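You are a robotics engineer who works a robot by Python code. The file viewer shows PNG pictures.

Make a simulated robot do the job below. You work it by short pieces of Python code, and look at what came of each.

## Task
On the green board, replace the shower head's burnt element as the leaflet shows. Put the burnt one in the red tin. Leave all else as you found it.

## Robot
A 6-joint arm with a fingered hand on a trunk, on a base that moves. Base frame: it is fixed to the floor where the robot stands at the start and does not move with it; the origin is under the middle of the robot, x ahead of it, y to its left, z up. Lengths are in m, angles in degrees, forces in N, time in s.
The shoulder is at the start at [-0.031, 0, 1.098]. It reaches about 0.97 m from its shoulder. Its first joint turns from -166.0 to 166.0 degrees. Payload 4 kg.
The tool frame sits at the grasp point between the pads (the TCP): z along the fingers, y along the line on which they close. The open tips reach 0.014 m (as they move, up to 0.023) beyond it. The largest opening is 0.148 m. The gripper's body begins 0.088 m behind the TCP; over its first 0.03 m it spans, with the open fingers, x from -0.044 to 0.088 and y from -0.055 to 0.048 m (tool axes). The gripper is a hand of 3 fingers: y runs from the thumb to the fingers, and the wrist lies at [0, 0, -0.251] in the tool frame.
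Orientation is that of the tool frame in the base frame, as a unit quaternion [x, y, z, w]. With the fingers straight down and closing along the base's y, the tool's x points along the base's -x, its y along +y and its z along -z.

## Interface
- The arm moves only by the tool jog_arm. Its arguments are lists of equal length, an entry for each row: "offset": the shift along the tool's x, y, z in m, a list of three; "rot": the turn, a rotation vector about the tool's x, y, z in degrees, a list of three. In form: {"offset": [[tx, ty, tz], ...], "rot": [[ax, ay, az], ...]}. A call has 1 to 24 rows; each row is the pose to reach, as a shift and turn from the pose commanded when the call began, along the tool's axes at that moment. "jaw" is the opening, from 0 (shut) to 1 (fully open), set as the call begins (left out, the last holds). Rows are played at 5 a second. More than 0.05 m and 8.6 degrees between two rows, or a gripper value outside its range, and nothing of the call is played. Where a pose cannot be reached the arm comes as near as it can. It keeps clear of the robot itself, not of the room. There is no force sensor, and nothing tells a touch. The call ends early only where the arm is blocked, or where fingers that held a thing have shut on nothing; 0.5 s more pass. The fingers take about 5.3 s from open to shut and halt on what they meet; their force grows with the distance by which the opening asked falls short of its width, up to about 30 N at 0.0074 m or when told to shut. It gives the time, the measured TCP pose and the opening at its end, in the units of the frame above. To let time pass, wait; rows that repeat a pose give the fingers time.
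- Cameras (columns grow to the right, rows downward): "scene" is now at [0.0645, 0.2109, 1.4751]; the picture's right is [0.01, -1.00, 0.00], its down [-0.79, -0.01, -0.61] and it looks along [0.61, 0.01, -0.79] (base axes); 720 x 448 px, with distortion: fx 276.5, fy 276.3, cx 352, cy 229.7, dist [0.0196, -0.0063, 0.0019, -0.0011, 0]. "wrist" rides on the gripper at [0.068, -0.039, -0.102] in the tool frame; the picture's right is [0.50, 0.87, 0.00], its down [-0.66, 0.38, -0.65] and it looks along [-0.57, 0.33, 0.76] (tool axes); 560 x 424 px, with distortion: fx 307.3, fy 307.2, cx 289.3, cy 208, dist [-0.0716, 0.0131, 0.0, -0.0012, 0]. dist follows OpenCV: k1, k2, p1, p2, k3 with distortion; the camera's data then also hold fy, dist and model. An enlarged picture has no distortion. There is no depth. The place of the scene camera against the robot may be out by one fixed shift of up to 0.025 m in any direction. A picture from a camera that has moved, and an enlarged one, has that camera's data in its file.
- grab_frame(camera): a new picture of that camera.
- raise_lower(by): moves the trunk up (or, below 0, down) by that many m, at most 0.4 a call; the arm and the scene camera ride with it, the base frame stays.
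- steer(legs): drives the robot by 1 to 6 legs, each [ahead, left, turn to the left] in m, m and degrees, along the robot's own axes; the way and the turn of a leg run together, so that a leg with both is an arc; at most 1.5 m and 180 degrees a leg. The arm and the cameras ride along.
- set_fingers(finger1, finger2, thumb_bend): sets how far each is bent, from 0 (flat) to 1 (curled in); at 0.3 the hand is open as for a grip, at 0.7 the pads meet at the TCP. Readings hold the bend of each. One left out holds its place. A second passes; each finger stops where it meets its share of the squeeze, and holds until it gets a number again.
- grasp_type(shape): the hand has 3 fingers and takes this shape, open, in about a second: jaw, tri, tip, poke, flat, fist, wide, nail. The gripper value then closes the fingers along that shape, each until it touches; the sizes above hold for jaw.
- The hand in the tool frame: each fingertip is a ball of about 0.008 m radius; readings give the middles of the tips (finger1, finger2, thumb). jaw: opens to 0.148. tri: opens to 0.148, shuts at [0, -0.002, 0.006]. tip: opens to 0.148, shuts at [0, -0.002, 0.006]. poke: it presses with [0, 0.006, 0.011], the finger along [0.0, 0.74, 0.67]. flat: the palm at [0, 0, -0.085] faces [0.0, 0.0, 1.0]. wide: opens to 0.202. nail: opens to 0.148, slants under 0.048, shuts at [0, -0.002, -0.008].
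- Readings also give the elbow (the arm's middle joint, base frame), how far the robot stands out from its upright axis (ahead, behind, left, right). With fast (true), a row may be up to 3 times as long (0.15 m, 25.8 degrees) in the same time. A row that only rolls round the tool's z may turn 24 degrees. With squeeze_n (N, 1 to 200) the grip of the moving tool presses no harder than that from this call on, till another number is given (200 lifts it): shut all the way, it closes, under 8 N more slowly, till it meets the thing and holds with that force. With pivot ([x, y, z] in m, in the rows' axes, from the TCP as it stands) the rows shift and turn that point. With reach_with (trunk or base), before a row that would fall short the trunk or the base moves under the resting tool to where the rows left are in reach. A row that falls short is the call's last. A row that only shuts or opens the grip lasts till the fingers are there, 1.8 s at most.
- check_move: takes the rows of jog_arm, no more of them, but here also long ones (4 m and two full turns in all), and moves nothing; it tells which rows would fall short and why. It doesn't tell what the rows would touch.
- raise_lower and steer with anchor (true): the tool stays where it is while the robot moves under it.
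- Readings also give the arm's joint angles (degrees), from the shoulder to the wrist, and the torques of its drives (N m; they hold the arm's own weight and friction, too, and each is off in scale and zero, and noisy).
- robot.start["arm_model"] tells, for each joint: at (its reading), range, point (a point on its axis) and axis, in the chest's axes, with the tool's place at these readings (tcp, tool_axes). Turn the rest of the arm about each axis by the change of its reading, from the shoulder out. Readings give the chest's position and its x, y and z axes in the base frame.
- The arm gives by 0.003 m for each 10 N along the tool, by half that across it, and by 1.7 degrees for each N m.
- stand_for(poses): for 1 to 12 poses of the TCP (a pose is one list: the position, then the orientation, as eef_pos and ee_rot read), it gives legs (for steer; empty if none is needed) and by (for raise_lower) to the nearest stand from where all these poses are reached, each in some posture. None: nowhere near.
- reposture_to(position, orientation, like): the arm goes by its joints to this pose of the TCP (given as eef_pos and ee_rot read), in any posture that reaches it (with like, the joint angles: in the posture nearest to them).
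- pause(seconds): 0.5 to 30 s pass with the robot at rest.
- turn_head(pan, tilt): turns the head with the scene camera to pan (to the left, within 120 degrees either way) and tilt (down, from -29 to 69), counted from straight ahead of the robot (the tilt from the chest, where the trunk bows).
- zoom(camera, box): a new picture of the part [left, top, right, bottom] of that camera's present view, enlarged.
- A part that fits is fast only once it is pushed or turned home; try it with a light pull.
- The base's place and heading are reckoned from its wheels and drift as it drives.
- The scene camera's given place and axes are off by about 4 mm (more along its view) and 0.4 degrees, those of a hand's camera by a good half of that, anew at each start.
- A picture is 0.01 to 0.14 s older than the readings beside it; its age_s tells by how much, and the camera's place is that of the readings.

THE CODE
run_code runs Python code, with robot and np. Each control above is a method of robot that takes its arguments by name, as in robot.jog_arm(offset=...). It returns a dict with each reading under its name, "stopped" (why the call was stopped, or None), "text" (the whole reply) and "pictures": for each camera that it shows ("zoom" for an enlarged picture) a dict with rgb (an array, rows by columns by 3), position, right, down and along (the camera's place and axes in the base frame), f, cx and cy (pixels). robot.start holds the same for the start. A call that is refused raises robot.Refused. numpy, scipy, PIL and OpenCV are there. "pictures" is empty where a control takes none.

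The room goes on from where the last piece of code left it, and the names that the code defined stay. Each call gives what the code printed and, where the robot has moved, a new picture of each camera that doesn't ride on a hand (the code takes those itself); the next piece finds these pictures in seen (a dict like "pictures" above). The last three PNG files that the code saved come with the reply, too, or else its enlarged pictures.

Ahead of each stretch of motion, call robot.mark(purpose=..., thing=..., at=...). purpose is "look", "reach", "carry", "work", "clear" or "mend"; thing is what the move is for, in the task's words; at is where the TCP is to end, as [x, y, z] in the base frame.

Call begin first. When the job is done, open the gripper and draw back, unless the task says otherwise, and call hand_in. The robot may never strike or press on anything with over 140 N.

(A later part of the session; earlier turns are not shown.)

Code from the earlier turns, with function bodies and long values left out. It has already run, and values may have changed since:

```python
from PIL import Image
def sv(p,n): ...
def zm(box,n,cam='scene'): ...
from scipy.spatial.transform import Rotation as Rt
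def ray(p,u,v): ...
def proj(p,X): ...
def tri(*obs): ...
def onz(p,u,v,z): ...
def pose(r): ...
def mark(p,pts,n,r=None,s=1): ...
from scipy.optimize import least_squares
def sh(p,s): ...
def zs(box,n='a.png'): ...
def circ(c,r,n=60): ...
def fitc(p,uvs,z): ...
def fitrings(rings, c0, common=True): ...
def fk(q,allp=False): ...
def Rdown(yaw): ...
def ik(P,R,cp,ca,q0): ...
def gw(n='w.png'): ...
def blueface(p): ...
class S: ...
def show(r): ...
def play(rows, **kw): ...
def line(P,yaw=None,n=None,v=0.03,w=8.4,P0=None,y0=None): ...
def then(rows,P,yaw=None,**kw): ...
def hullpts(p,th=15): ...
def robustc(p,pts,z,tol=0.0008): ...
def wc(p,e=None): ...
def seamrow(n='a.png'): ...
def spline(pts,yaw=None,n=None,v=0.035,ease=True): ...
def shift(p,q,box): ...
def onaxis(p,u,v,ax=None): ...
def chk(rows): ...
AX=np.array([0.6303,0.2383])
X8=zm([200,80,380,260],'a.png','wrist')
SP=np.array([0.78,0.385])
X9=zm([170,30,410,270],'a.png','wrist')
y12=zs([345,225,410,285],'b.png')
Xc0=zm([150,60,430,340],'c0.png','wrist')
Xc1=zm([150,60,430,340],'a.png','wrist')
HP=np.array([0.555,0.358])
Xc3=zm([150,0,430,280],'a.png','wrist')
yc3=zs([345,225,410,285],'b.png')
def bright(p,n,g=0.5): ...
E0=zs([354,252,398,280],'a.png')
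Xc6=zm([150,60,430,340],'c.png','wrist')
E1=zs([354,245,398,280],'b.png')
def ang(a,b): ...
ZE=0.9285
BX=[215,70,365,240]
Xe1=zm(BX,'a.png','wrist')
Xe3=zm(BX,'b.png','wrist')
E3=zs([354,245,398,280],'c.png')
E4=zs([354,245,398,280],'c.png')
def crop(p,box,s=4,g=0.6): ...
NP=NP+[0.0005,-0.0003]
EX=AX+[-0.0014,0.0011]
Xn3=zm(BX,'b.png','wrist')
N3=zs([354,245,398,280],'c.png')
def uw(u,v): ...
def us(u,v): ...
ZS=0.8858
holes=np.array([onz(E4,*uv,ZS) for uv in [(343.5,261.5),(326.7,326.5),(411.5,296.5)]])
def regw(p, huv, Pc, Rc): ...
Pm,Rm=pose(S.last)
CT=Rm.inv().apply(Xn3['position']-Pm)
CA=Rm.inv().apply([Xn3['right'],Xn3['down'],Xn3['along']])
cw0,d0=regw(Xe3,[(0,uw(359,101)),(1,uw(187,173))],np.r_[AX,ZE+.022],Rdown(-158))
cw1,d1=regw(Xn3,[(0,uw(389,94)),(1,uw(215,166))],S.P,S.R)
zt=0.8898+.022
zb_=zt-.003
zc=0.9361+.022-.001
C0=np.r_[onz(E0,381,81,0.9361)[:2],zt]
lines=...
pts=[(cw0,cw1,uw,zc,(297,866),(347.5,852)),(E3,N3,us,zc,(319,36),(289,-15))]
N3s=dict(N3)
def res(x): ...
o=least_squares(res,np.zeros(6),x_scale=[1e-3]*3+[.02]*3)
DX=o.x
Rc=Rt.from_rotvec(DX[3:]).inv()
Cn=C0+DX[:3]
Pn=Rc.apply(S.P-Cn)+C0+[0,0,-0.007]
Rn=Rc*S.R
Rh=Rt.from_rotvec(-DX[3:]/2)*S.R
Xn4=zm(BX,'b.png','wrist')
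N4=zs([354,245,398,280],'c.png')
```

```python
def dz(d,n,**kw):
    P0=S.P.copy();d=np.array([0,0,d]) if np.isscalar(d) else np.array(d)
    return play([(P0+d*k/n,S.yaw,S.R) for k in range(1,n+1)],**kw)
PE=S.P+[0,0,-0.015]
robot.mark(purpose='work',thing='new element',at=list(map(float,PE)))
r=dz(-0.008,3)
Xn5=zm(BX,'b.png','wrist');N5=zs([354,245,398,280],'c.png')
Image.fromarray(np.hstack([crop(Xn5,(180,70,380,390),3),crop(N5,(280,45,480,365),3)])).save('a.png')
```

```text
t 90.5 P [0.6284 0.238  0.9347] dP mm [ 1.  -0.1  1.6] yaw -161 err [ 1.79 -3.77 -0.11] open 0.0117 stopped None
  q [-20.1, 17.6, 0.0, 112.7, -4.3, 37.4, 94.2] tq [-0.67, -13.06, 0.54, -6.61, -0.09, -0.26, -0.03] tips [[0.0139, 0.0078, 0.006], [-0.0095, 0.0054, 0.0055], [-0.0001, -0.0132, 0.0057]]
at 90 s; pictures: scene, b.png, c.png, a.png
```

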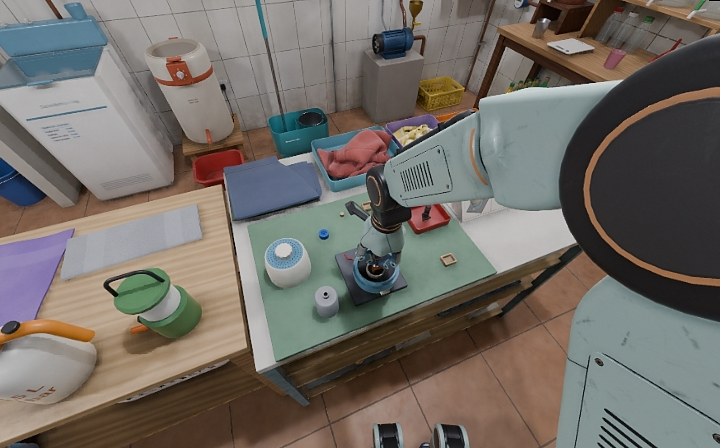

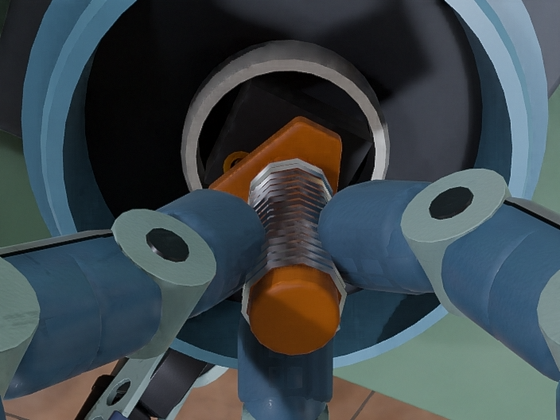

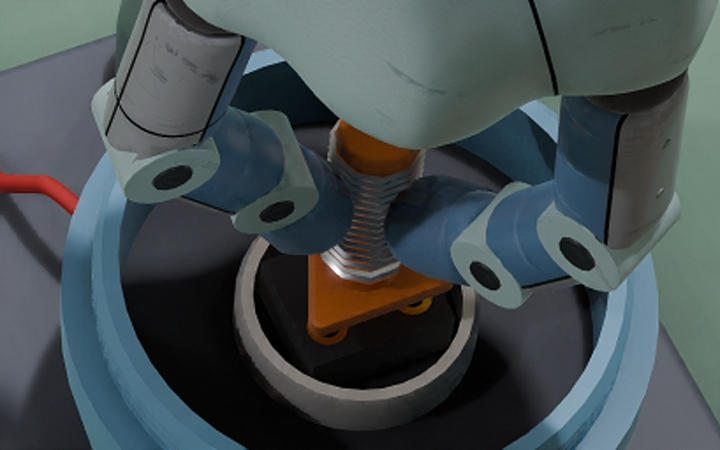

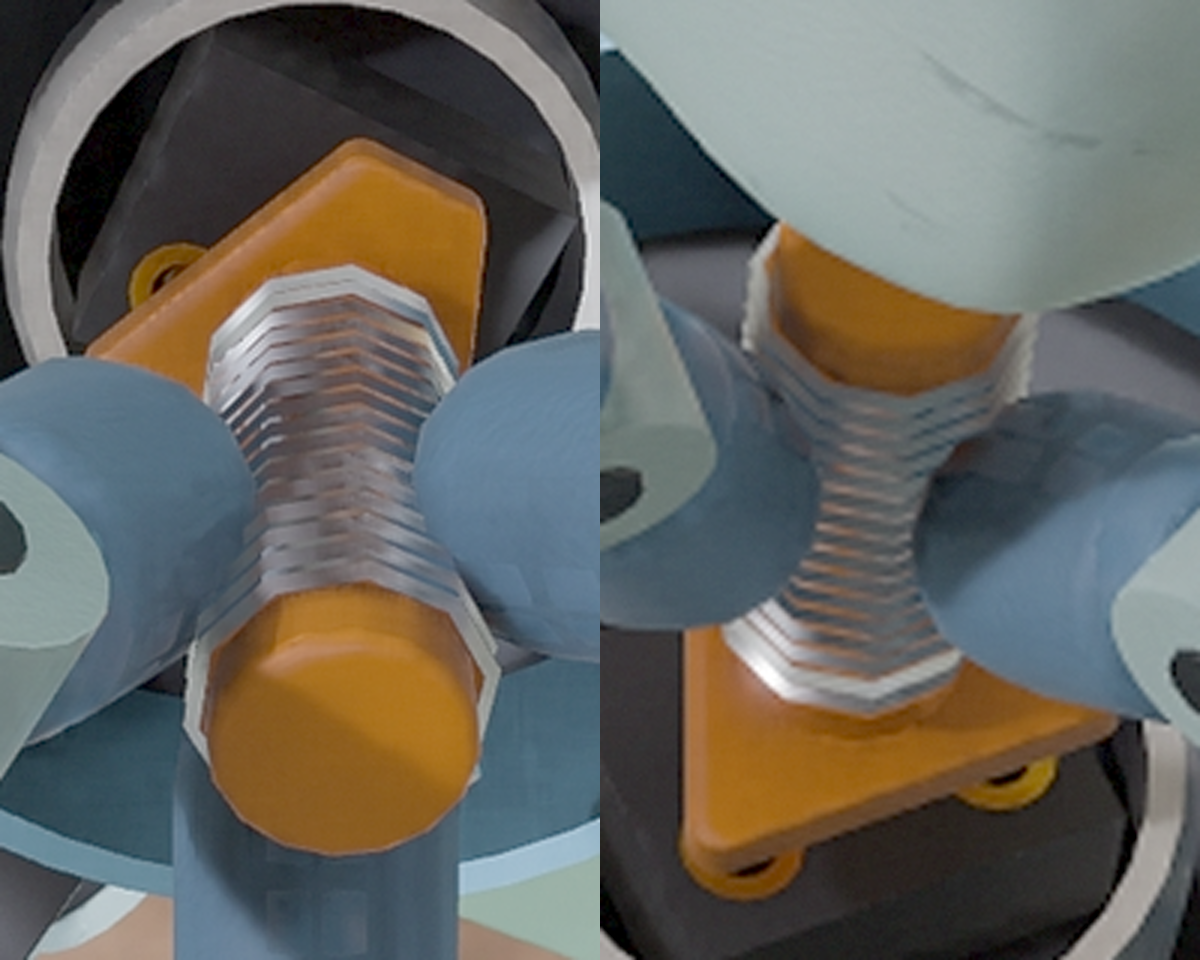

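```python
PE=S.P+[0,0,-0.009]
r=dz(-0.016,6)
Xn6=zm(BX,'b.png','wrist');N6=zs([354,245,398,280],'c.png')
Image.fromarray(np.hstack([crop(Xn6,(180,70,380,390),3),crop(N6,(280,45,480,365),3)])).save('a.png')
```

```text
t 92.2 P [0.6274 0.2385 0.9236] dP mm [0.  0.4 6.5] yaw -161 err [ 1.83 -3.99  0.  ] open 0.0131 stopped None
  q [-20.0, 18.7, 0.0, 113.1, -4.4, 35.6, 94.3] tq [-0.46, -7.62, 0.46, -2.18, -0.18, -0.33, 0.04] tips [[0.0136, 0.0077, 0.0059], [-0.01, 0.007, 0.0041], [0.0001, -0.0115, 0.0051]]
at 92 s; pictures: scene, b.png, c.png, a.png
```

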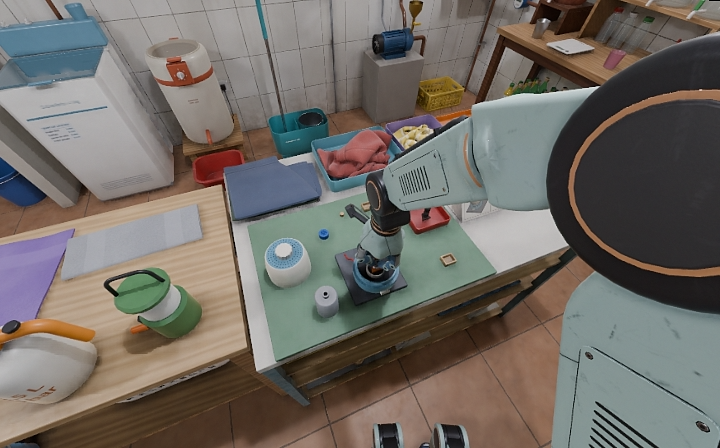

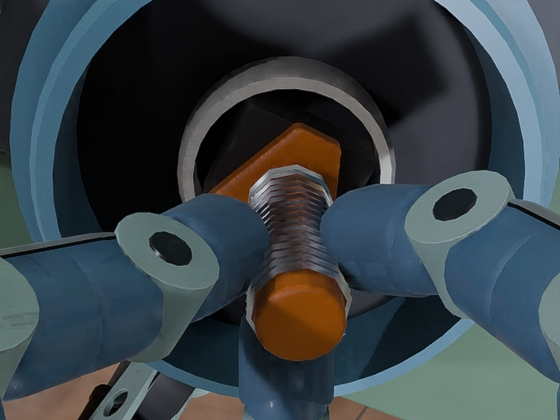

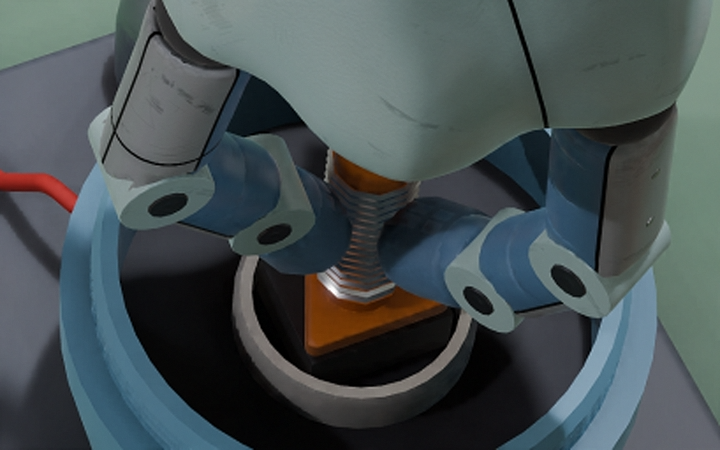

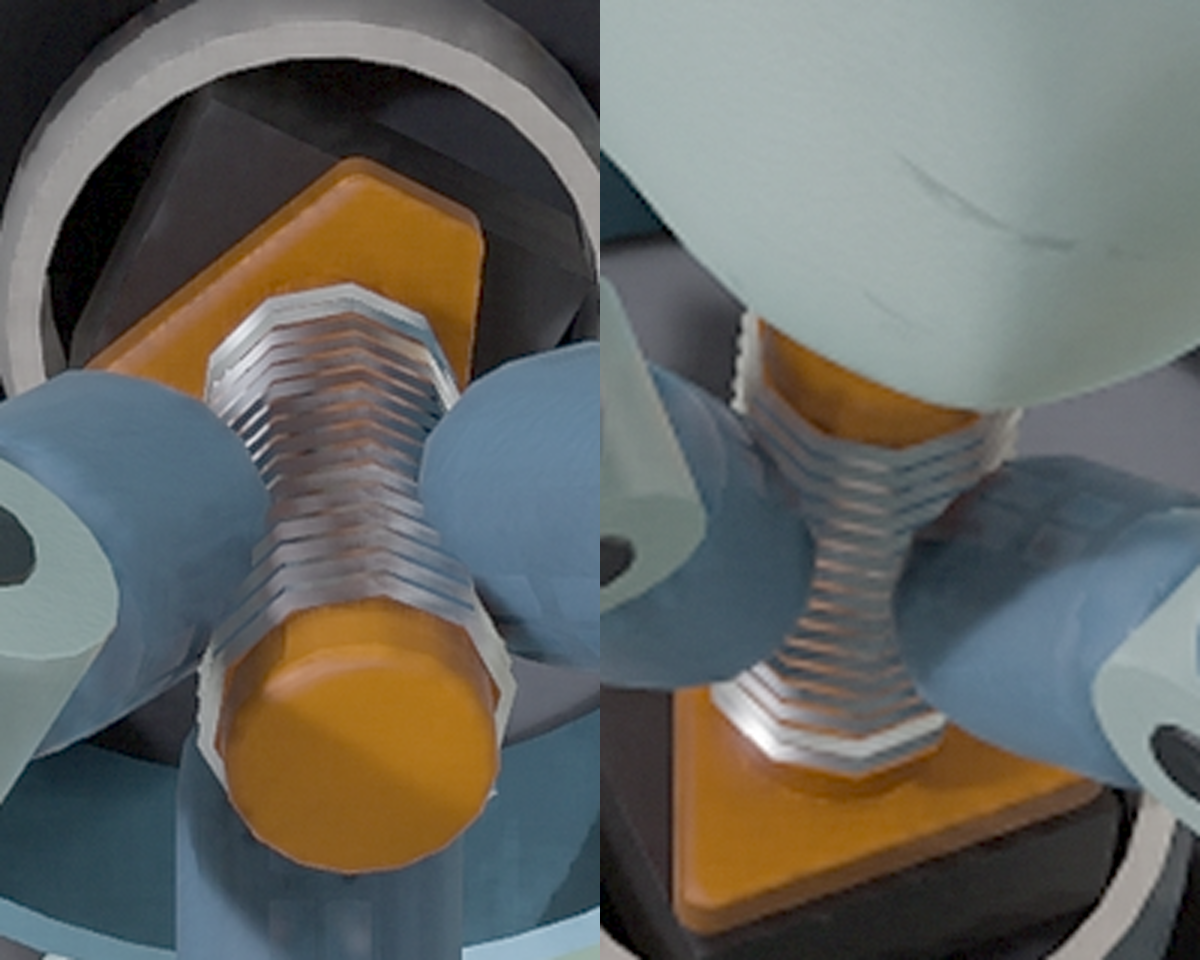

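```python
r=dz(-0.005,2)
Xn7=zm(BX,'b.png','wrist');N7=zs([354,245,398,280],'c.png')
def gapw(p,q): return 'flange',shift(p,q,(250,108,350,165)),'ring',shift(p,q,(190,45,390,105))
print(gapw(Xn6,Xn7))
d=pose(r)[0][2]-S.P[2];print(d)
r=dz(float(d)-0.001+0.0025,3)
Xn8=zm(BX,'b.png','wrist');N8=zs([354,245,398,280],'c.png');print(gapw(Xn7,Xn8))
Image.fromarray(np.hstack([crop(Xn7,(180,40,400,240),3),crop(Xn8,(180,40,400,240),3)])).save('a.png')
Image.fromarray(np.hstack([crop(E1,(290,260,480,440),3,0.5),crop(N8,(290,260,480,440),3)])).save('b.png')
```

```text
t 92.8 P [0.6272 0.2386 0.9222] dP mm [-0.2  0.5 10.1] yaw -161 err [ 1.96 -4.09  0.  ] open 0.0135 stopped None
  q [-20.0, 18.8, 0.0, 113.2, -4.5, 35.3, 94.4] tq [-0.17, -2.57, 0.55, 0.85, -0.28, -0.32, 0.02] tips [[0.0127, 0.0084, 0.0057], [-0.01, 0.007, 0.0041], [0.0001, -0.0115, 0.0051]]
('flange', array([0.58, 1.72], dtype=float32), 'ring', array([0.47, 1.58], dtype=float32))
0.010132962793852007
t 94.0 P [0.6261 0.2384 0.9235] dP mm [-1.3  0.3 -0.2] yaw -161 err [ 1.91 -3.75 -0.11] open 0.0121 stopped None
  q [-20.0, 18.5, 0.0, 113.1, -4.4, 35.9, 94.3] tq [-0.97, -12.06, 0.53, -5.52, 0.1, 0.14, 0.0] tips [[0.0127, 0.0084, 0.0057], [-0.01, 0.007, 0.0041], [0.0001, -0.0115, 0.0051]]
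('flange', array([ 0.16, -3.81], dtype=float32), 'ring', array([ 0.51, -3.76], dtype=float32))
at 94 s; pictures: scene, c.png, a.png, b.png
```

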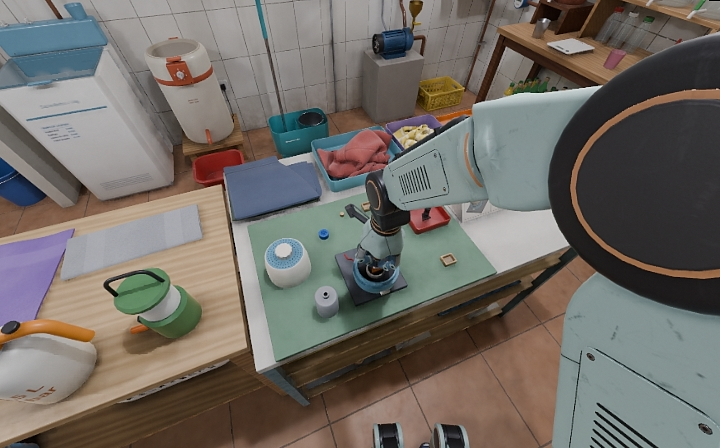

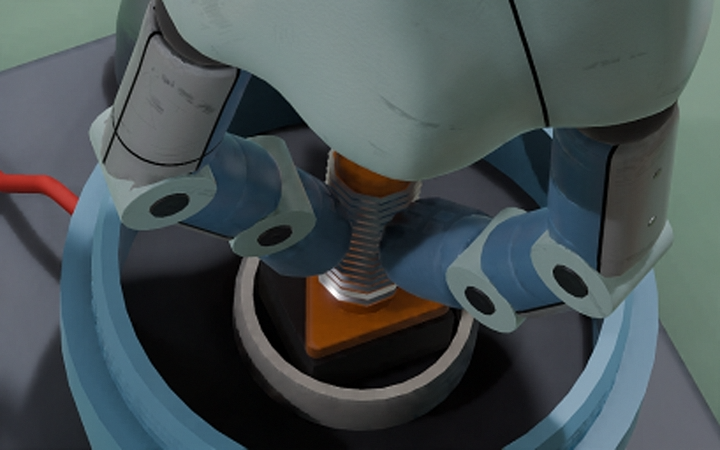

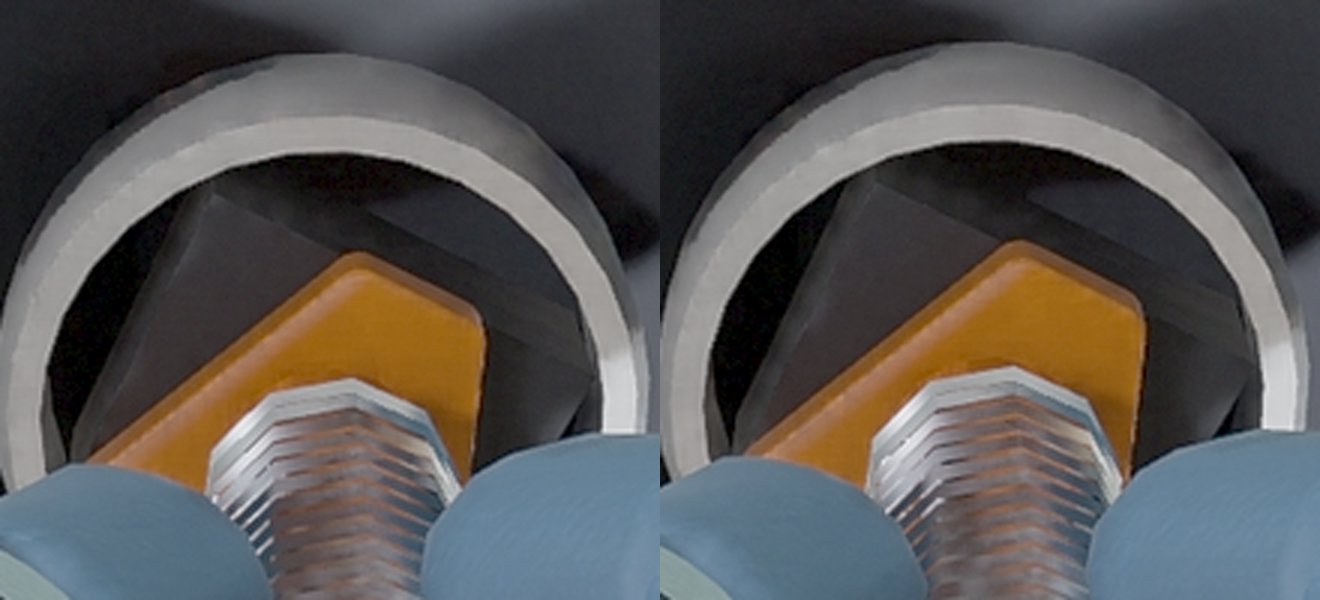

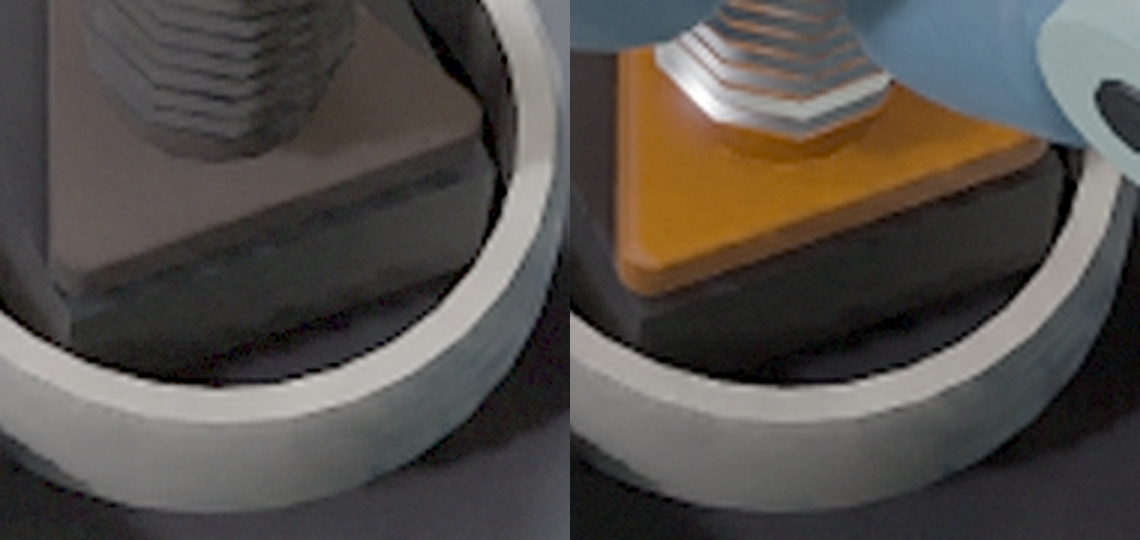

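```python
r=dz(0.0027,2)
Xn9=zm(BX,'b.png','wrist');print(gapw(Xn8,Xn9))
```

```text
t 94.9 P [0.6261 0.2385 0.924 ] dP mm [-1.3  0.4 -2.4] yaw -161 err [ 1.77 -3.65 -0.11] open 0.0116 stopped None
  q [-20.0, 18.5, 0.0, 113.0, -4.4, 36.2, 94.3] tq [-1.08, -14.51, 0.24, -8.26, -0.04, -0.28, 0.0] tips [[0.0127, 0.0084, 0.0057], [-0.01, 0.0058, 0.0051], [0.0001, -0.0115, 0.0051]]
('flange', array([ 0.41, -1.3 ], dtype=float32), 'ring', array([ 0.39, -1.13], dtype=float32))
at 95 s; pictures: scene, b.png
```

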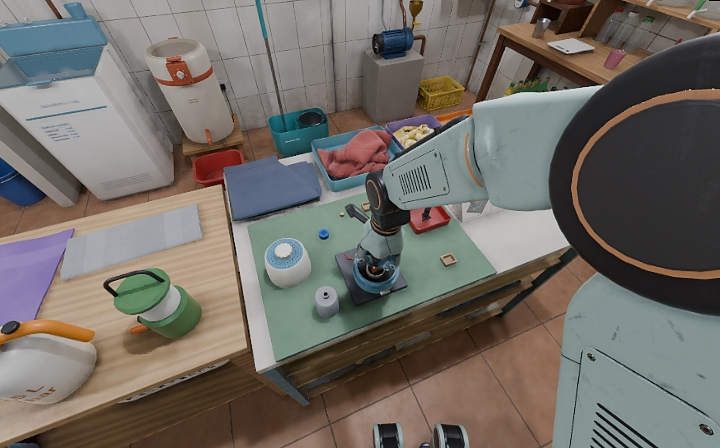

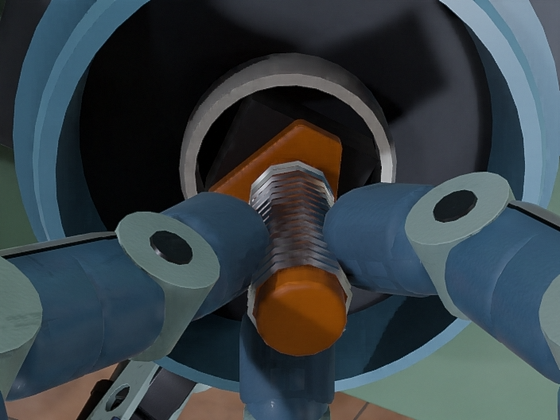

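```python
robot.mark(purpose='clear',thing='new element',at=[*AX,0.965])
r=play([(S.P+[0,0,-0.002],S.yaw,S.R)]*3,jaw=0.27)
Xn10=zm(BX,'c.png','wrist')
robot.mark(purpose='reach',thing='grey chamber',at=[*HP,0.8645])
tilt=(S.R*Rdown(S.yaw).inv()).as_rotvec()
rows=spline([[0.629,0.2383,0.96],[0.612,0.267,0.978],[0.572,0.331,0.965],[*HP,0.92]],-158,v=0.025)
rows=[(p,y,Rt.from_rotvec(tilt*max(0,1-(i+1)/4))*Rdown(y)) for i,(p,y) in enumerate(rows)]
rows=then(rows,[*HP,0.8645],n=3)
r=play(rows,jaw=0.48)
Xc7=zm([150,60,430,340],'a.png','wrist');E5=zs([354,252,398,280],'b.png');bright(E5,'b.png',0.7)
print(shift(Xc6,Xc7,(230,190,340,290)),shift(Xc0,Xc7,(230,190,340,290)))
```

```text
t 96.0 P [0.6278 0.2382 0.9247] dP mm [0.4 0.1 0.3] yaw -161 err [ 1.77 -3.65 -0.11] open 0.0405 stopped None
  q [-19.9, 18.5, 0.0, 113.1, -4.4, 36.0, 94.3] tq [-0.69, -12.61, 0.19, -6.61, -0.03, -0.16, 0.02] tips [[0.0241, 0.0145, 0.0061], [-0.0247, 0.0136, 0.0054], [0.0003, -0.0279, 0.0059]]
t 98.8 P [0.5555 0.3575 0.8654] dP mm [ 0.5 -0.5  0.9] yaw -158.0 err [ 0.25 -0.07 -0.21] open 0.0711 stopped None
  q [-37.2, 27.6, 0.0, 112.2, -9.5, 33.4, 113.1] tq [-1.27, -13.81, 0.71, -5.21, -0.12, -0.13, 0.04] tips [[0.0376, 0.022, 0.0061], [-0.0381, 0.022, 0.006], [-0.0004, -0.0427, 0.006]]
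[0.44 0.84] [0.17 1.32]
at 99 s; pictures: scene, c.png, a.png, b.png
```

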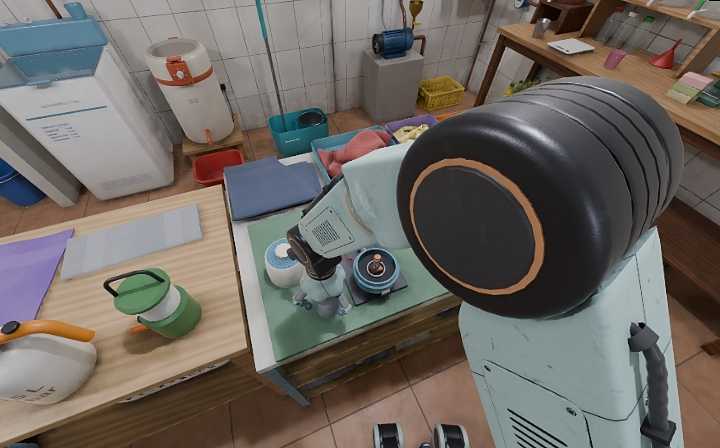

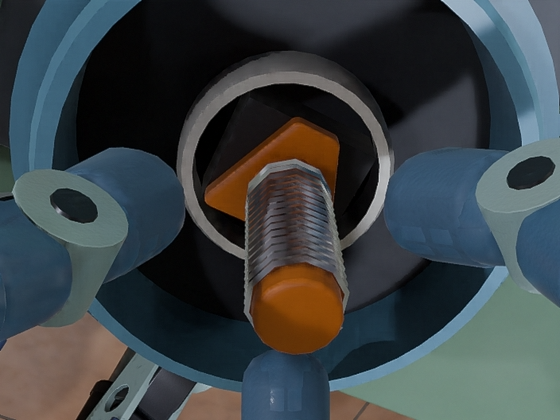

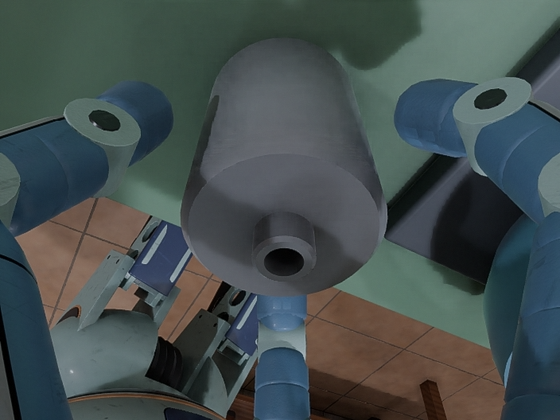

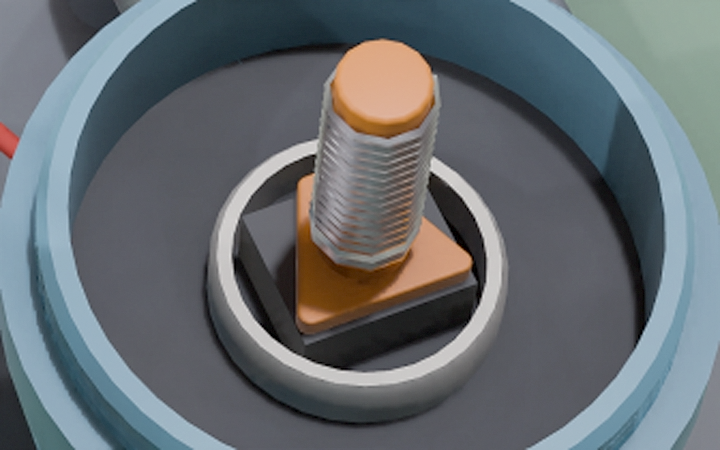

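```python
r=play(line(S.P,n=1)*3,jaw=0.0)
robot.mark(purpose='carry',thing='grey chamber',at=[*AX,0.94])
r=play(spline([[*HP,0.91],[0.562,0.347,0.975],[0.595,0.295,1.018],[*AX,1.018]],v=0.03))
Xc8=zm([150,0,430,280],'a.png','wrist');yc8=zs([345,225,410,285],'b.png')
print('spigot',shift(Xc3,Xc8,(240,290,335,385)),'bottom',shift(Xc3,Xc8,(205,138,365,200)),'bowl',shift(Xc3,Xc8,(170,5,400,72)))
print('scene spigot',shift(yc3,yc8,(355,10,425,75)),'bottom',shift(yc3,yc8,(385,225,450,265)),shift(yc3,yc8,(280,215,325,262)),'bowl',shift(yc3,yc8,(170,300,270,440)))
Image.fromarray(np.hstack([crop(Xc3,(160,0,410,400),2),crop(Xc8,(160,0,410,400),2)])).save('a.png')
Image.fromarray(np.hstack([crop(yc3,(250,0,510,410),2),crop(yc8,(250,0,510,410),2)])).save('b.png')
```

```text
t 100.6 P [0.5559 0.3581 0.865 ] dP mm [0.9 0.1 0.5] yaw -158.0 err [ 0.25 -0.07 -0.21] open 0.0492 stopped None
  q [-37.2, 27.5, 0.0, 112.3, -9.5, 33.3, 113.1] tq [-1.65, -13.89, 0.63, -5.92, -0.04, -0.06, 0.0] tips [[0.0264, 0.0162, 0.0046], [-0.0267, 0.0157, 0.0061], [0.0002, -0.03, 0.0052]]
t 103.0 P [0.629  0.2385 1.0177] dP mm [-1.3  0.2 -0.3] yaw -158.0 err [ 0.25 -0.07 -0.21] open 0.0492 stopped None
  q [-20.7, 12.6, 0.0, 103.9, -3.5, 55.1, 90.8] tq [-1.08, -12.69, 0.47, -7.29, -0.12, -0.13, -0.01] tips [[0.0264, 0.0162, 0.0046], [-0.0267, 0.0157, 0.0061], [0.0002, -0.03, 0.0052]]
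spigot [-0.28  1.11] bottom [0.28 1.25] bowl [2.04 1.29]
scene spigot [-0.09  3.95] bottom [1.38 0.85] [-1.74  2.95] bowl [ 0.39 -0.19]
at 103 s; pictures: scene, a.png, b.png
```

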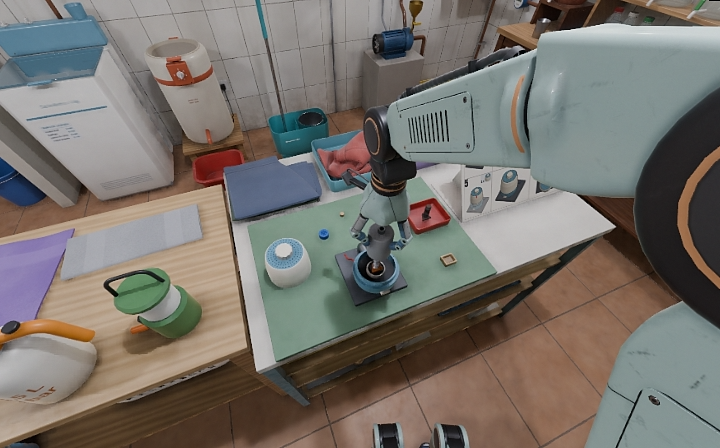

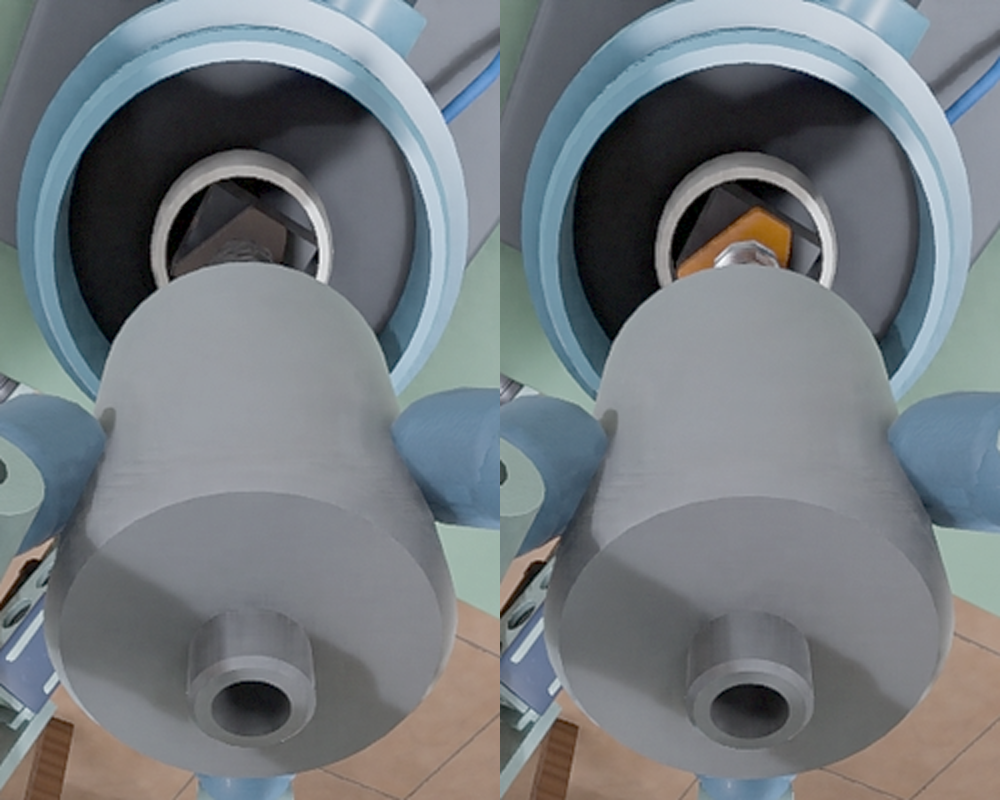

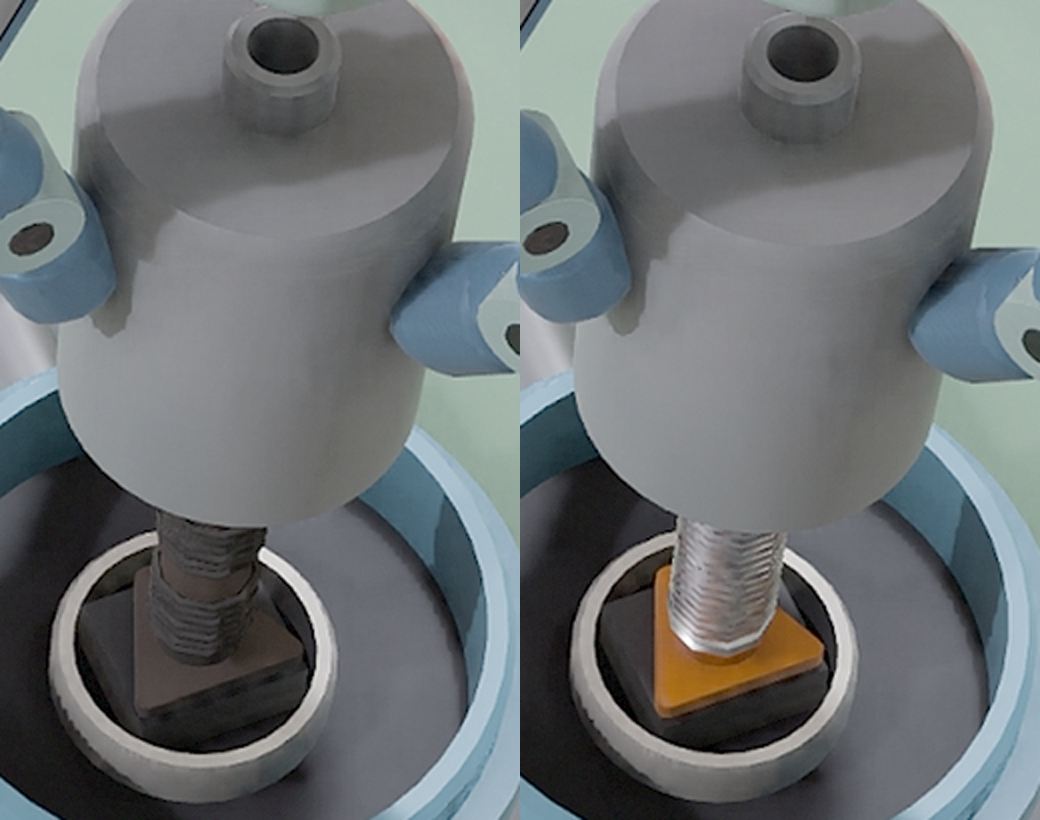

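```python
CX=AX+[0.0004,0]
r=play(then(line([*CX,0.945],n=4),[*CX,0.931],n=3))
Xc9=zm([150,60,430,340],'a.png','wrist');yc9=zs([345,225,410,285],'b.png')
```

```text
t 104.8 P [0.6307 0.2382 0.9311] dP mm [ 0.  -0.1  0.1] yaw -158.0 err [ 0.25 -0.07 -0.21] open 0.0492 stopped None
  q [-20.0, 20.1, 0.0, 108.6, -4.2, 42.8, 91.2] tq [-1.3, -13.77, 0.73, -6.46, -0.04, -0.06, 0.02] tips [[0.0264, 0.0162, 0.0046], [-0.0267, 0.0157, 0.0061], [0.0002, -0.03, 0.0052]]
at 105 s; pictures: scene, a.png, b.png
```

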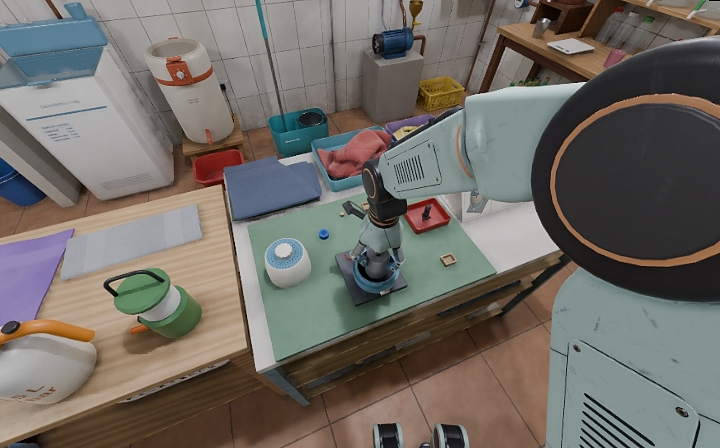

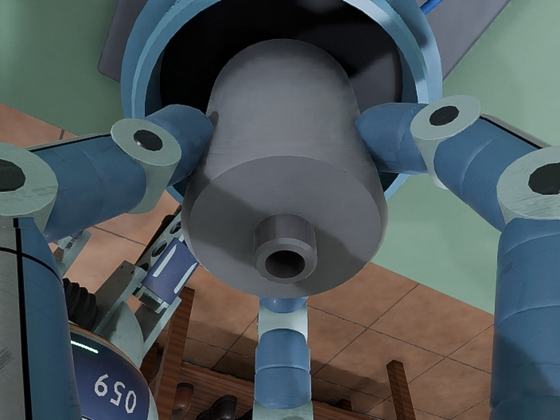

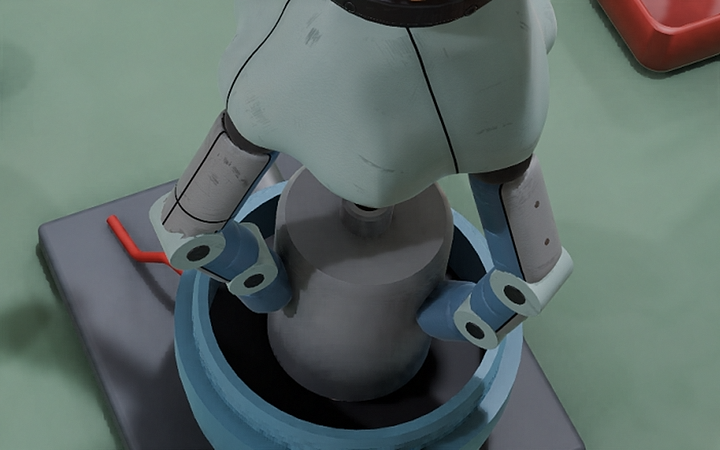

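```python
robot.mark(purpose='work',thing='grey chamber',at=[*CX,0.924])
r=play(line([*CX,0.9115],n=7))
Xc10=zm([150,60,430,340],'a.png','wrist');yc10=zs([345,225,410,285],'b.png')
def gapc(p,q): return 'spigot',shift(p,q,(240,205,330,285)),'bowl',shift(p,q,(118,5,205,70)),shift(p,q,(365,5,450,70))
print(gapc(Xc1,Xc10))
```

```text
t 106.4 P [0.6318 0.2375 0.923 ] dP mm [ 1.1 -0.8 11.5] yaw -158.0 err [ 0.56 -0.48 -0.32] open 0.0498 stopped None
  q [-20.0, 21.1, 0.0, 108.9, -4.1, 41.3, 91.2] tq [0.08, -2.33, 0.53, 1.06, -0.07, -0.78, -0.05] tips [[0.0265, 0.0149, 0.0052], [-0.0267, 0.0157, 0.0061], [0.0004, -0.0309, 0.0052]]
('spigot', array([-0.79,  4.47], dtype=float32), 'bowl', array([-1.43,  4.01], dtype=float32), array([-0.77,  3.68], dtype=float32))
at 106 s; pictures: scene, a.png, b.png
```

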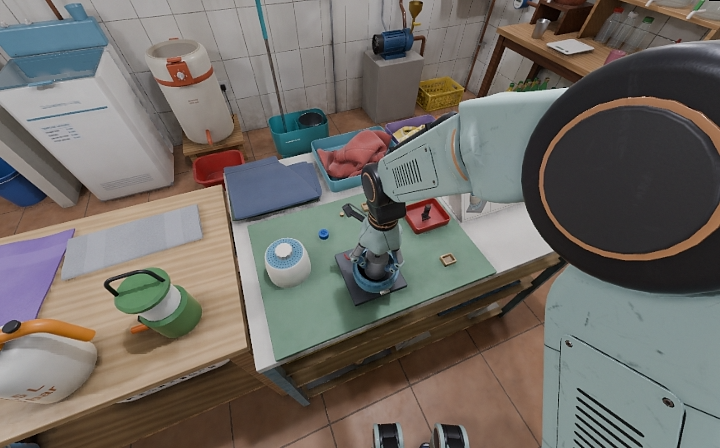

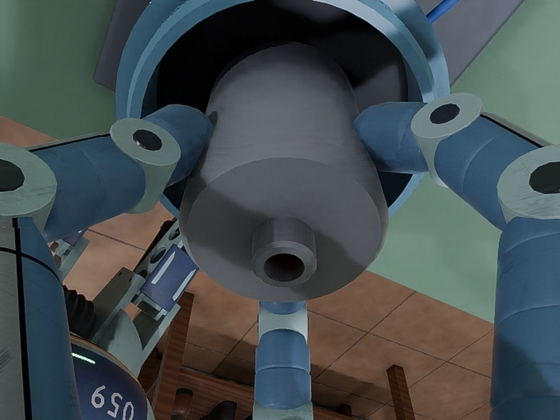

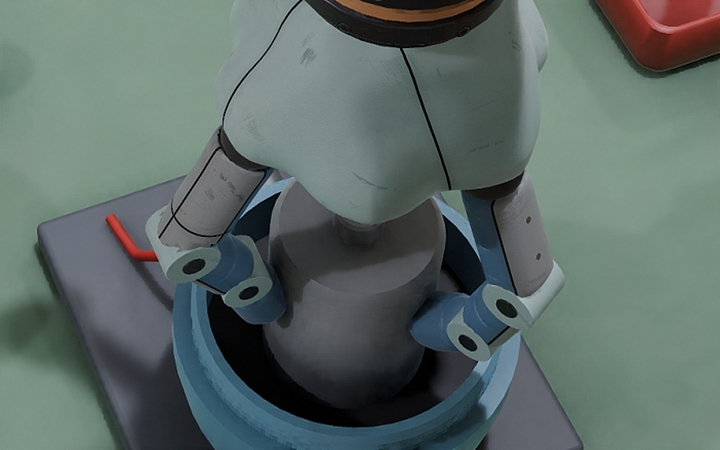

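```python
r=play(line([*CX,0.9265],n=4))
Xc11=zm([150,60,430,340],'a.png','wrist');yc11=zs([345,225,410,285],'b.png')
print(gapc(Xc1,Xc11),gapc(Xc10,Xc11))
```

```text
t 107.4 P [0.6307 0.2394 0.9254] dP mm [ 0.   1.1 -1.1] yaw -158.0 err [ 0.36 -0.05 -0.21] open 0.0496 stopped None
  q [-20.0, 20.7, 0.0, 108.9, -4.0, 42.0, 91.1] tq [-1.34, -16.26, 0.94, -8.71, -0.2, 0.32, 0.01] tips [[0.0265, 0.0149, 0.0052], [-0.0267, 0.0157, 0.0061], [0.0004, -0.0309, 0.0052]]
('spigot', array([-1.85, -0.21], dtype=float32), 'bowl', array([-0.39,  0.59], dtype=float32), array([-1.63,  0.89], dtype=float32)) ('spigot', array([-1.12, -4.69], dtype=float32), 'bowl', array([ 0.9 , -3.24], dtype=float32), array([-0.8 , -2.73], dtype=float32))
at 107 s; pictures: scene, a.png, b.png
```

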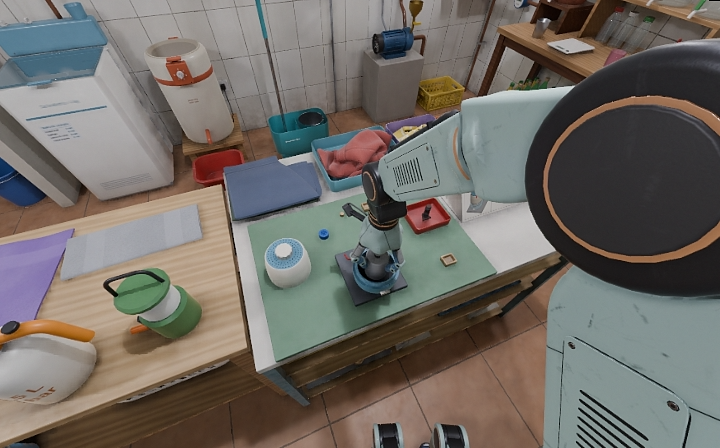

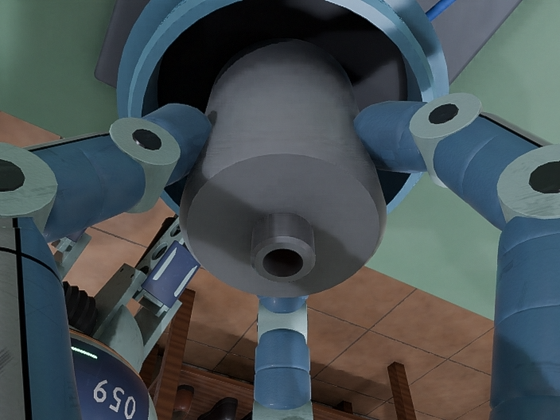

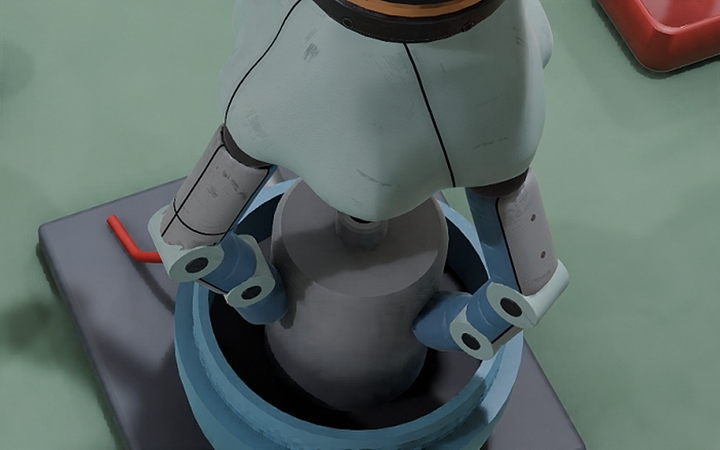

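```python
robot.mark(purpose='clear',thing='grey chamber',at=[*AX,0.975])
r=play(line([*CX,0.925],n=1)*3,jaw=0.48)
r=play(line([*AX,0.975],n=3))
X10=zm([170,30,410,270],'c.png','wrist');y13=zs([345,225,410,285],'b.png')
print('chamber vs before: scene',shift(y12,y13,(325,180,400,250)),shift(y12,y13,(170,300,270,440)),'wrist',shift(X9,X10,(245,180,320,255)),shift(X9,X10,(125,5,200,120)))
robot.mark(purpose='reach',thing='blue sieve cap',at=[*SP,0.8265])
r=play(then(spline([[0.66,0.267,0.99],[0.74,0.345,0.95],[*SP,0.865]]),[*SP,0.828],n=3),jaw=0.30)
Xs6=zm([200,80,380,260],'c.png','wrist');k3=zs([295,205,350,245],'b.png')
Image.fromarray(np.hstack([crop(X8,(150,100,420,380),2),crop(Xs6,(150,100,420,380),2)])).save('a.png')
```

```text
t 109.0 P [0.6307 0.2394 0.9256] dP mm [0.  1.1 0.6] yaw -158.0 err [ 0.27 -0.18 -0.21] open 0.071 stopped None
  q [-20.0, 20.8, 0.0, 108.8, -4.2, 42.0, 91.3] tq [-1.03, -12.95, 0.43, -6.22, -0.07, -0.06, -0.01] tips [[0.0382, 0.022, 0.0059], [-0.0365, 0.0214, 0.005], [0.0005, -0.0441, 0.0059]]
t 110.1 P [0.63   0.2384 0.9752] dP mm [-0.3  0.1  0.2] yaw -158.0 err [ 0.27 -0.18 -0.21] open 0.0708 stopped None
  q [-20.3, 16.0, 0.0, 106.8, -3.8, 48.8, 91.0] tq [-0.72, -12.52, 0.05, -7.29, -0.01, 0.05, 0.01] tips [[0.0382, 0.022, 0.0059], [-0.0365, 0.0214, 0.005], [0.0005, -0.0441, 0.0059]]
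chamber vs before: scene [-0.39 -0.29] [-0.4  -0.24] wrist [0.48 2.8 ] [0.73 3.6 ]
t 112.7 P [0.7808 0.3843 0.8288] dP mm [ 0.8 -0.7  0.8] yaw -158.0 err [ 0.27 -0.18 -0.21] open 0.0448 stopped None
  q [-27.0, 56.8, 0.0, 56.1, -4.5, 59.1, 97.4] tq [-1.81, -19.94, 0.77, -7.93, -0.11, -0.16, 0.0] tips [[0.0261, 0.0146, 0.006], [-0.026, 0.0149, 0.0067], [-0.0003, -0.0305, 0.0057]]
at 113 s; pictures: scene, c.png, b.png, a.png
```

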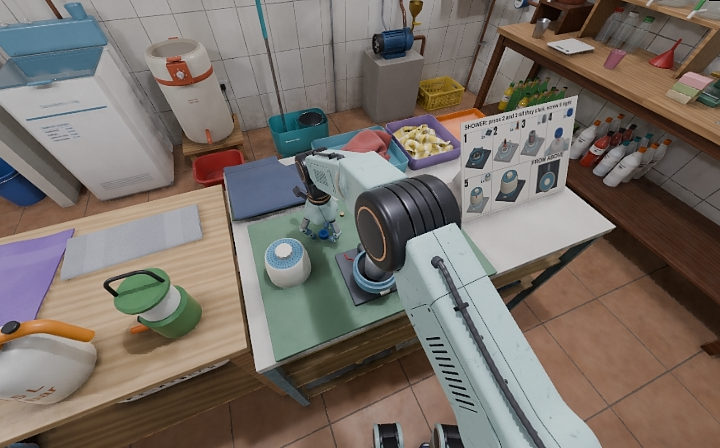

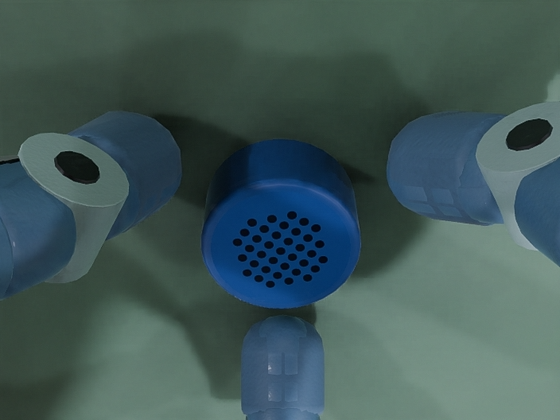

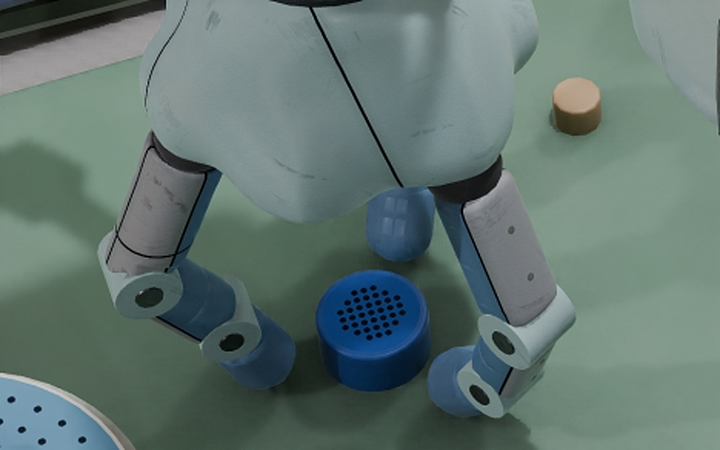

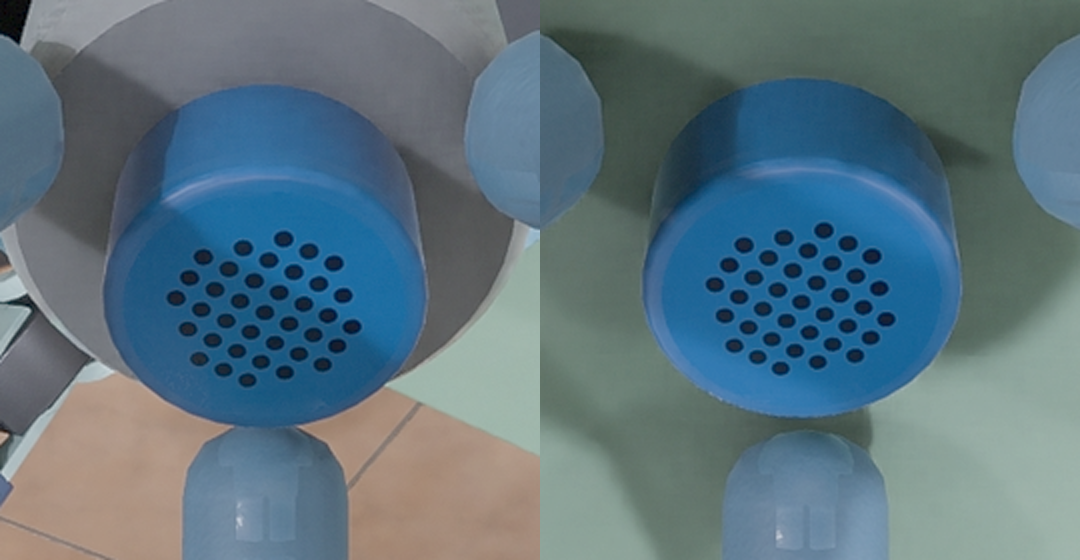

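```python
r=play(line([SP[0]-0.0004,SP[1]+0.0003,0.8265],n=1)*8,jaw=0.0,squeeze_n=12)
Xs7=zm([200,80,380,260],'c.png','wrist')
robot.mark(purpose='carry',thing='blue sieve cap',at=[*AX,0.957])
r=play(spline([[*SP,0.86],[0.745,0.35,0.95],[0.665,0.272,0.992],[*AX,0.985],[*AX,0.975]],v=0.03))
Xs8=zm([200,80,380,260],'a.png','wrist');ys8=zs([350,230,405,275],'b.png')
```

```text
t 114.4 P [0.7812 0.3855 0.8275] dP mm [1.6 0.2 1. ] yaw -158.0 err [ 0.27 -0.18 -0.21] open 0.0266 stopped None
  q [-27.0, 56.9, 0.0, 56.1, -4.5, 58.9, 97.4] tq [-1.73, -19.82, 0.12, -7.73, -0.06, 0.04, -0.09] tips [[0.0167, 0.0111, 0.005], [-0.0184, 0.0098, 0.0046], [0.0, -0.0174, 0.0047]]
t 117.0 P [0.6297 0.2376 0.9749] dP mm [-0.6 -0.7 -0.1] yaw -158.0 err [ 0.27 -0.18 -0.21] open 0.0266 stopped None
  q [-20.3, 15.9, 0.0, 106.8, -3.8, 48.8, 90.9] tq [-0.94, -12.67, 0.54, -7.83, -0.14, 0.01, -0.02] tips [[0.0167, 0.0111, 0.005], [-0.0184, 0.0098, 0.0046], [0.0, -0.0174, 0.0047]]
at 117 s; pictures: scene, c.png, a.png, b.png
```

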